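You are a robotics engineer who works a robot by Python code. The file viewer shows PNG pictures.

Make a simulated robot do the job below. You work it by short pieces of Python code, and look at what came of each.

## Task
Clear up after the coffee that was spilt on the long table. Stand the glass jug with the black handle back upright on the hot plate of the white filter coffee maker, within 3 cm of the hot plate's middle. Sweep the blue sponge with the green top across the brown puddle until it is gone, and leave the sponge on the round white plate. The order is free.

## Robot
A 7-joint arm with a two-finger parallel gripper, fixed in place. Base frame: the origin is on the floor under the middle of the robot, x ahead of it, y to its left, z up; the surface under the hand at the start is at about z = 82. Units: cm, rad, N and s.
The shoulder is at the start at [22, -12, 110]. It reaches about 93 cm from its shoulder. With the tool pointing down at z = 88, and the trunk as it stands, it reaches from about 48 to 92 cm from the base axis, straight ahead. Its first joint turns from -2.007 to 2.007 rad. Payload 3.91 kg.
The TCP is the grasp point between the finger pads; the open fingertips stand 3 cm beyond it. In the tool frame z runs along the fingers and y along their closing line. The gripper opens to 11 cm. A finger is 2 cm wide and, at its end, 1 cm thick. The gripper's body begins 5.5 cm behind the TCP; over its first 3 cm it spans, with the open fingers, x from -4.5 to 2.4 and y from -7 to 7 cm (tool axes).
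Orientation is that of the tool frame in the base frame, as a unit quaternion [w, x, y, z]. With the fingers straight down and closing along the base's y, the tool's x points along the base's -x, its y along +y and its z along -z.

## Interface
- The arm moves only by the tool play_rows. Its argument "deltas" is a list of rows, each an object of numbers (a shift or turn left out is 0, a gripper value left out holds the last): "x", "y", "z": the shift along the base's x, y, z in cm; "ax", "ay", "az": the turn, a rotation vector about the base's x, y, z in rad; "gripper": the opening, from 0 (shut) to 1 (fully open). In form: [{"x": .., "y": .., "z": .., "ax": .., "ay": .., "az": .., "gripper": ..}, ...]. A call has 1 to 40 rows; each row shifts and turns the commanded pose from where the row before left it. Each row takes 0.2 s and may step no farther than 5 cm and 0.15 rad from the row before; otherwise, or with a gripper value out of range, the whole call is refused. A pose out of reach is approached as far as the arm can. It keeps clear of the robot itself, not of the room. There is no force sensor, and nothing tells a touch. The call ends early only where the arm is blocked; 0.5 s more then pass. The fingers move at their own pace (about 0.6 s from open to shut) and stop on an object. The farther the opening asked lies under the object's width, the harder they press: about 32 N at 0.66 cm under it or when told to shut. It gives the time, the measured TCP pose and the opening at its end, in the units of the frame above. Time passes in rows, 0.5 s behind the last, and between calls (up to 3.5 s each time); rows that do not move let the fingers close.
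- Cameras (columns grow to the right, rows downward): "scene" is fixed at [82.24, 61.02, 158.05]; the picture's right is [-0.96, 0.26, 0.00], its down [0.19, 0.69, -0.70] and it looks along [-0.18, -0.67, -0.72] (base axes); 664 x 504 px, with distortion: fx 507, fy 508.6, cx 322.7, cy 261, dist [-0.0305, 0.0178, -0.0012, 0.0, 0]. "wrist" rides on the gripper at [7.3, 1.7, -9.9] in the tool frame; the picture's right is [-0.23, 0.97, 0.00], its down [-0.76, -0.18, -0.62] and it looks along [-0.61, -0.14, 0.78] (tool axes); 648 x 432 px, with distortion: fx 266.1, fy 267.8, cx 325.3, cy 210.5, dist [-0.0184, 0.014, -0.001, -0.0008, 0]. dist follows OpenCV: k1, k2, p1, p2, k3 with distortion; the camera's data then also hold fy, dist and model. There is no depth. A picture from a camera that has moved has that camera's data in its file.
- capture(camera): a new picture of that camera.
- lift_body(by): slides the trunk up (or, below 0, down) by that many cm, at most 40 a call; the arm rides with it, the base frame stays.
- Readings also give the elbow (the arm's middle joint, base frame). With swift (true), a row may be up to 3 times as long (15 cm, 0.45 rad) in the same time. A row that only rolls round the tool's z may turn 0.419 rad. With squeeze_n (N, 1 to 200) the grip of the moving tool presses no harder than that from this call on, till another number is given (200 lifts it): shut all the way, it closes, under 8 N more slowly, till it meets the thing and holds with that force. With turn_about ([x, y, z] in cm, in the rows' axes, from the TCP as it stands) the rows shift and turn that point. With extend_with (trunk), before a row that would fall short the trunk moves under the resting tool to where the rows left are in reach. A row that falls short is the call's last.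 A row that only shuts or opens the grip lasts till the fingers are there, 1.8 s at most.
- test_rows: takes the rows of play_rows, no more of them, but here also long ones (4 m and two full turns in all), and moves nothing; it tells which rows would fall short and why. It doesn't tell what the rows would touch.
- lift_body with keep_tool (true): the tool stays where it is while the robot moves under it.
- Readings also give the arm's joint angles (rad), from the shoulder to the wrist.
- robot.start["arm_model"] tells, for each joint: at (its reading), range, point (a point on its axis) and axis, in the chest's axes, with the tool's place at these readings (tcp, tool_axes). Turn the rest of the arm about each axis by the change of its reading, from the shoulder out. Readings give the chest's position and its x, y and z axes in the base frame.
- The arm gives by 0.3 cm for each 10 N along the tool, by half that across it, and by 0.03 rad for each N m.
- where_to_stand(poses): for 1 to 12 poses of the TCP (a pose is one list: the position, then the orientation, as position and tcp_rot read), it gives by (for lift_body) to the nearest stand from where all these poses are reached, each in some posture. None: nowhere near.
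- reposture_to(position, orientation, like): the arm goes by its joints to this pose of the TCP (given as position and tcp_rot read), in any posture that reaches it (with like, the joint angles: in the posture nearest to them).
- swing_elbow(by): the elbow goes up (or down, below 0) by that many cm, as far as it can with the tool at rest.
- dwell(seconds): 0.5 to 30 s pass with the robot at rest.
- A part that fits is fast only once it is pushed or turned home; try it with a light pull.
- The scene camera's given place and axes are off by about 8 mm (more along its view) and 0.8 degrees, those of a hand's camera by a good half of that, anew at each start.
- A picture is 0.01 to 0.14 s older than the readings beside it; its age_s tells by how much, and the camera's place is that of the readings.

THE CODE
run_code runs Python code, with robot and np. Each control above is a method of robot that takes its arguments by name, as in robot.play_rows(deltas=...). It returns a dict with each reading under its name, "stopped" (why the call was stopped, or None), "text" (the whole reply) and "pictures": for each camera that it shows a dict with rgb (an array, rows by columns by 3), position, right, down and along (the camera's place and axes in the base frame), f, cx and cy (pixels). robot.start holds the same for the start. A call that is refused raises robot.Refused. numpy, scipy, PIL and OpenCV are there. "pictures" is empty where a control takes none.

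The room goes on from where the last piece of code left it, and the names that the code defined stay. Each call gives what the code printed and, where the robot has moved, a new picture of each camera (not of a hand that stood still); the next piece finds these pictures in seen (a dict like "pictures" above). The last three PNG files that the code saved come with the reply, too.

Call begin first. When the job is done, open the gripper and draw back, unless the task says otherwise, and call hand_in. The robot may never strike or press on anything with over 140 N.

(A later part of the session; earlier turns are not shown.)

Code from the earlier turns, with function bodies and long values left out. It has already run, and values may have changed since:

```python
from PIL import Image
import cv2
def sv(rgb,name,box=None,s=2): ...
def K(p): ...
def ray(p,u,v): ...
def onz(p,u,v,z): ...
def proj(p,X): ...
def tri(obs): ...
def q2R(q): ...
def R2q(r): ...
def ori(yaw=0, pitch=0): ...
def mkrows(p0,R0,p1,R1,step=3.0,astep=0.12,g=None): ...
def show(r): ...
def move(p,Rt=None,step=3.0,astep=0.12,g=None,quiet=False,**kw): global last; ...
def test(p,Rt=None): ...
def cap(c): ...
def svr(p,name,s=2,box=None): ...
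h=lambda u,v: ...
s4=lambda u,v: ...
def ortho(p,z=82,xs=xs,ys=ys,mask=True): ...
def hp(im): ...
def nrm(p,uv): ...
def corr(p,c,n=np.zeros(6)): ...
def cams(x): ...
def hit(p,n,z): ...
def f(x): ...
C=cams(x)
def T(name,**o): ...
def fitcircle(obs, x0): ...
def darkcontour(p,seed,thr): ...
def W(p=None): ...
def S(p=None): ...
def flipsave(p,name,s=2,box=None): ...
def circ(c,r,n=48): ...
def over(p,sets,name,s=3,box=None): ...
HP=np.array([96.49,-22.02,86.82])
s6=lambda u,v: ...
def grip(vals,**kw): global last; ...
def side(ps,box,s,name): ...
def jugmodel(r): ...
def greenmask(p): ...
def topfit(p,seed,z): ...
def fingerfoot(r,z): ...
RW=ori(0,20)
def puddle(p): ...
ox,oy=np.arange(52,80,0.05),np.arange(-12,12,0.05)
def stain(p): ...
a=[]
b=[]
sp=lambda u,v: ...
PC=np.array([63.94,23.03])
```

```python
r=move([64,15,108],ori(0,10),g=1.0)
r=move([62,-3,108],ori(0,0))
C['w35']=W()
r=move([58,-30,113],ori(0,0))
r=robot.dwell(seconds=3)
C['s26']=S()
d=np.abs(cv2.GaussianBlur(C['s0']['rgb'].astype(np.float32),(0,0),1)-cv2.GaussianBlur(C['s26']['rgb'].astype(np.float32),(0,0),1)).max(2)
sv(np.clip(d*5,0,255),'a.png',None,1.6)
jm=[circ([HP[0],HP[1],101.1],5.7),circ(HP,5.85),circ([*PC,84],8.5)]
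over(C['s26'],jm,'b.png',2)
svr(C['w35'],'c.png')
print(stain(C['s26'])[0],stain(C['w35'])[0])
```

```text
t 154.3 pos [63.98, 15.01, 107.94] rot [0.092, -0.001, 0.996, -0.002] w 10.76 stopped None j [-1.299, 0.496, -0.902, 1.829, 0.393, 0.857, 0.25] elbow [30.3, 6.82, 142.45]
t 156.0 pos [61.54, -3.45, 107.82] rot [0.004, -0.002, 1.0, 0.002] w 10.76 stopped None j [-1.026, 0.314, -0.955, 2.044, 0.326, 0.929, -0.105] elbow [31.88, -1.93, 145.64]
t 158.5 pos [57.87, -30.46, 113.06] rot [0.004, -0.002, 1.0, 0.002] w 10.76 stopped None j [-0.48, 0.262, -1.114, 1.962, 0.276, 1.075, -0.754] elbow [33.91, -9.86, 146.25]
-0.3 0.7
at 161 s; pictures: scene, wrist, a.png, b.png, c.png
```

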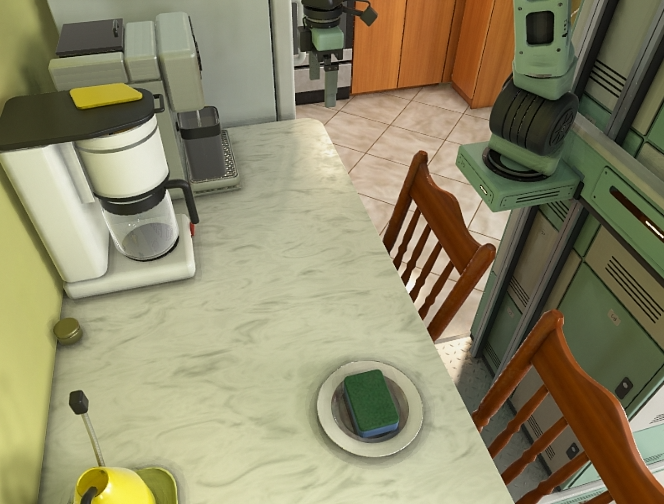

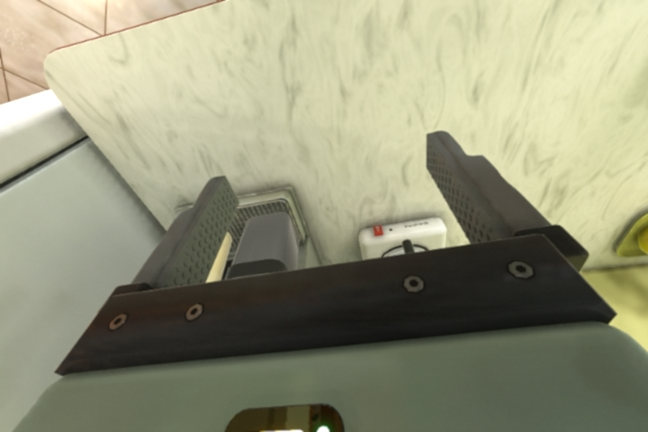

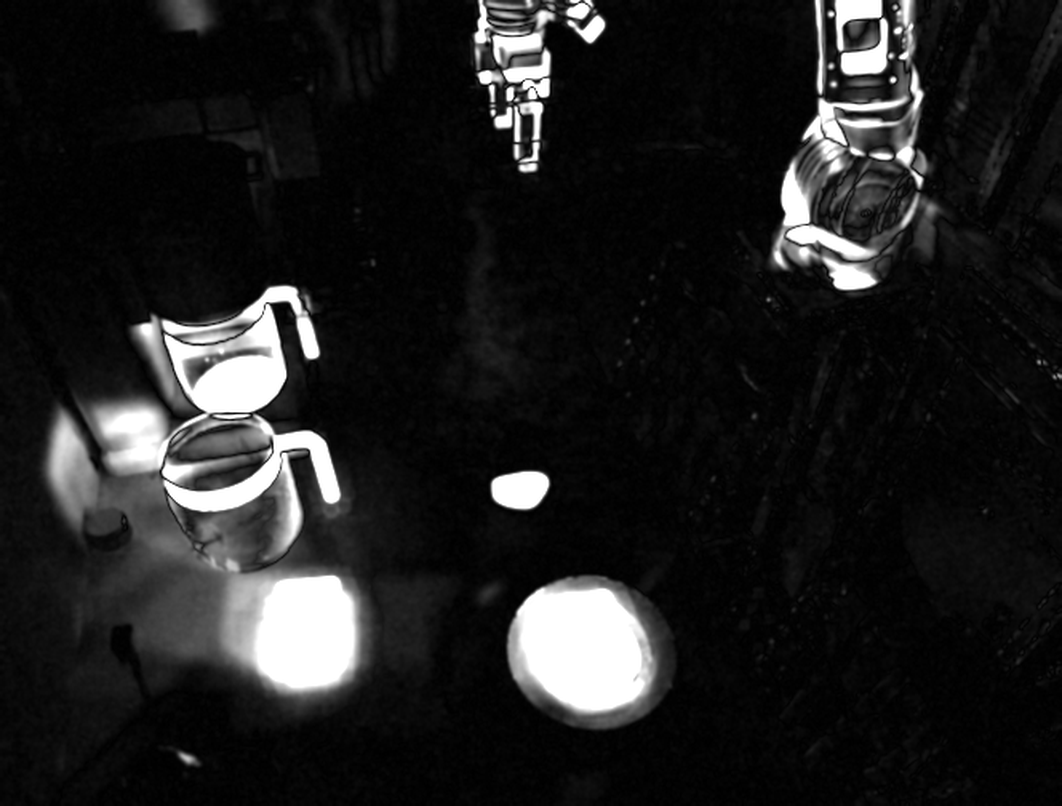

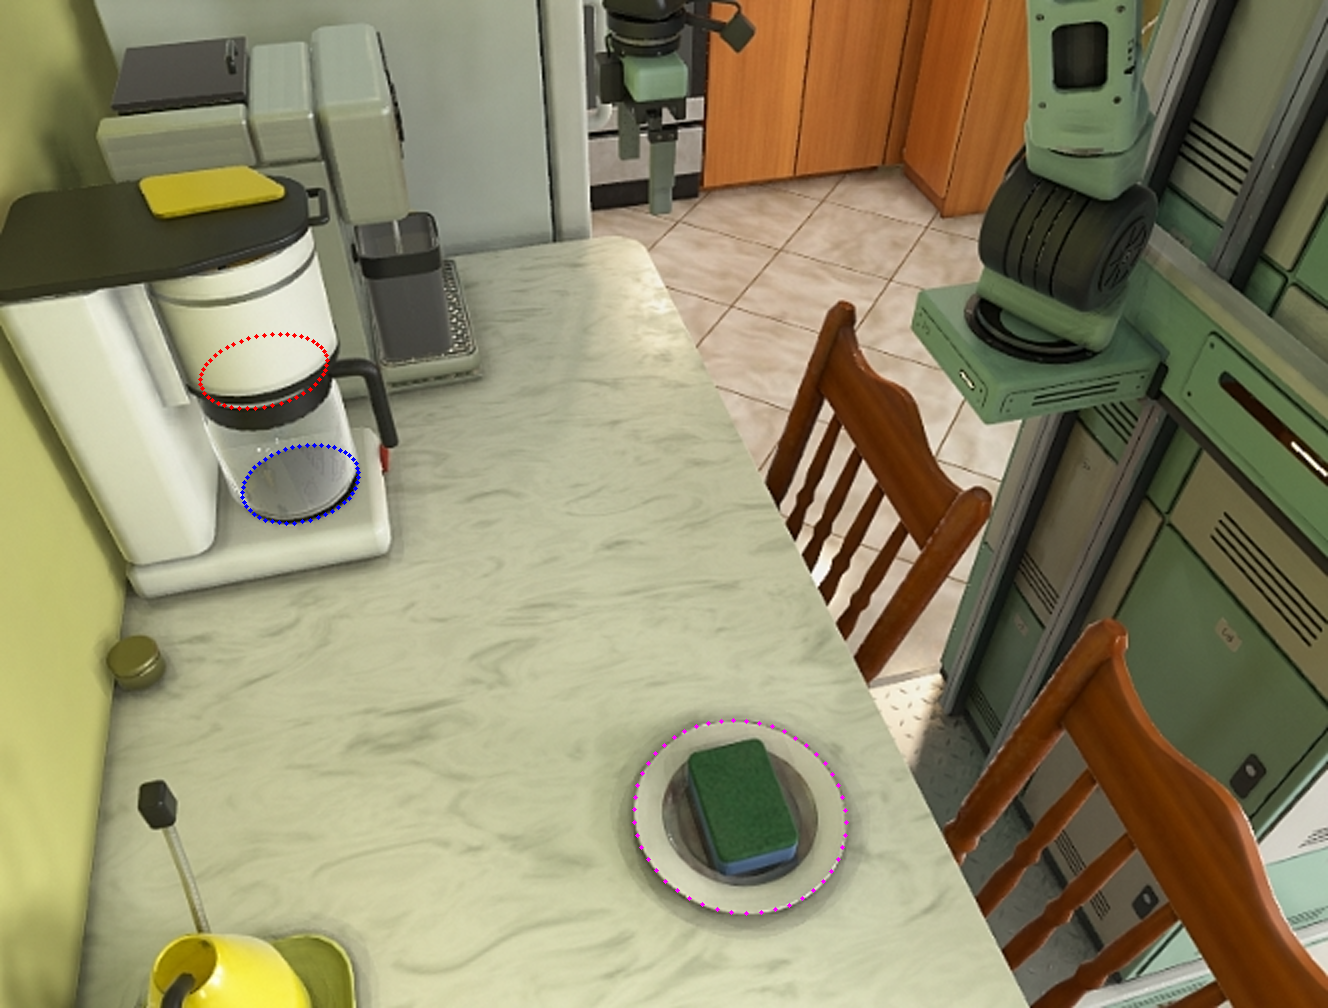

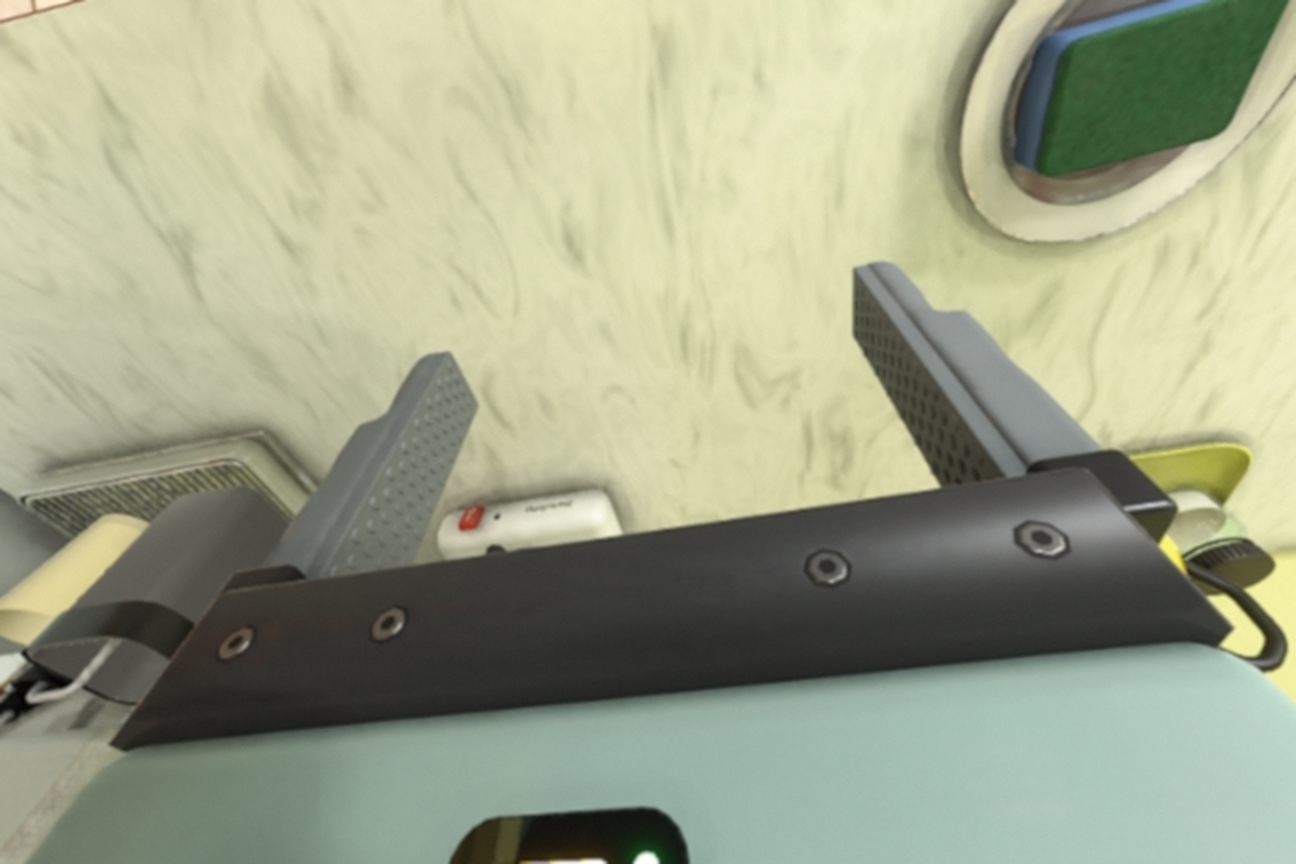

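Request:
hand_in()

```text
Handed in.
```

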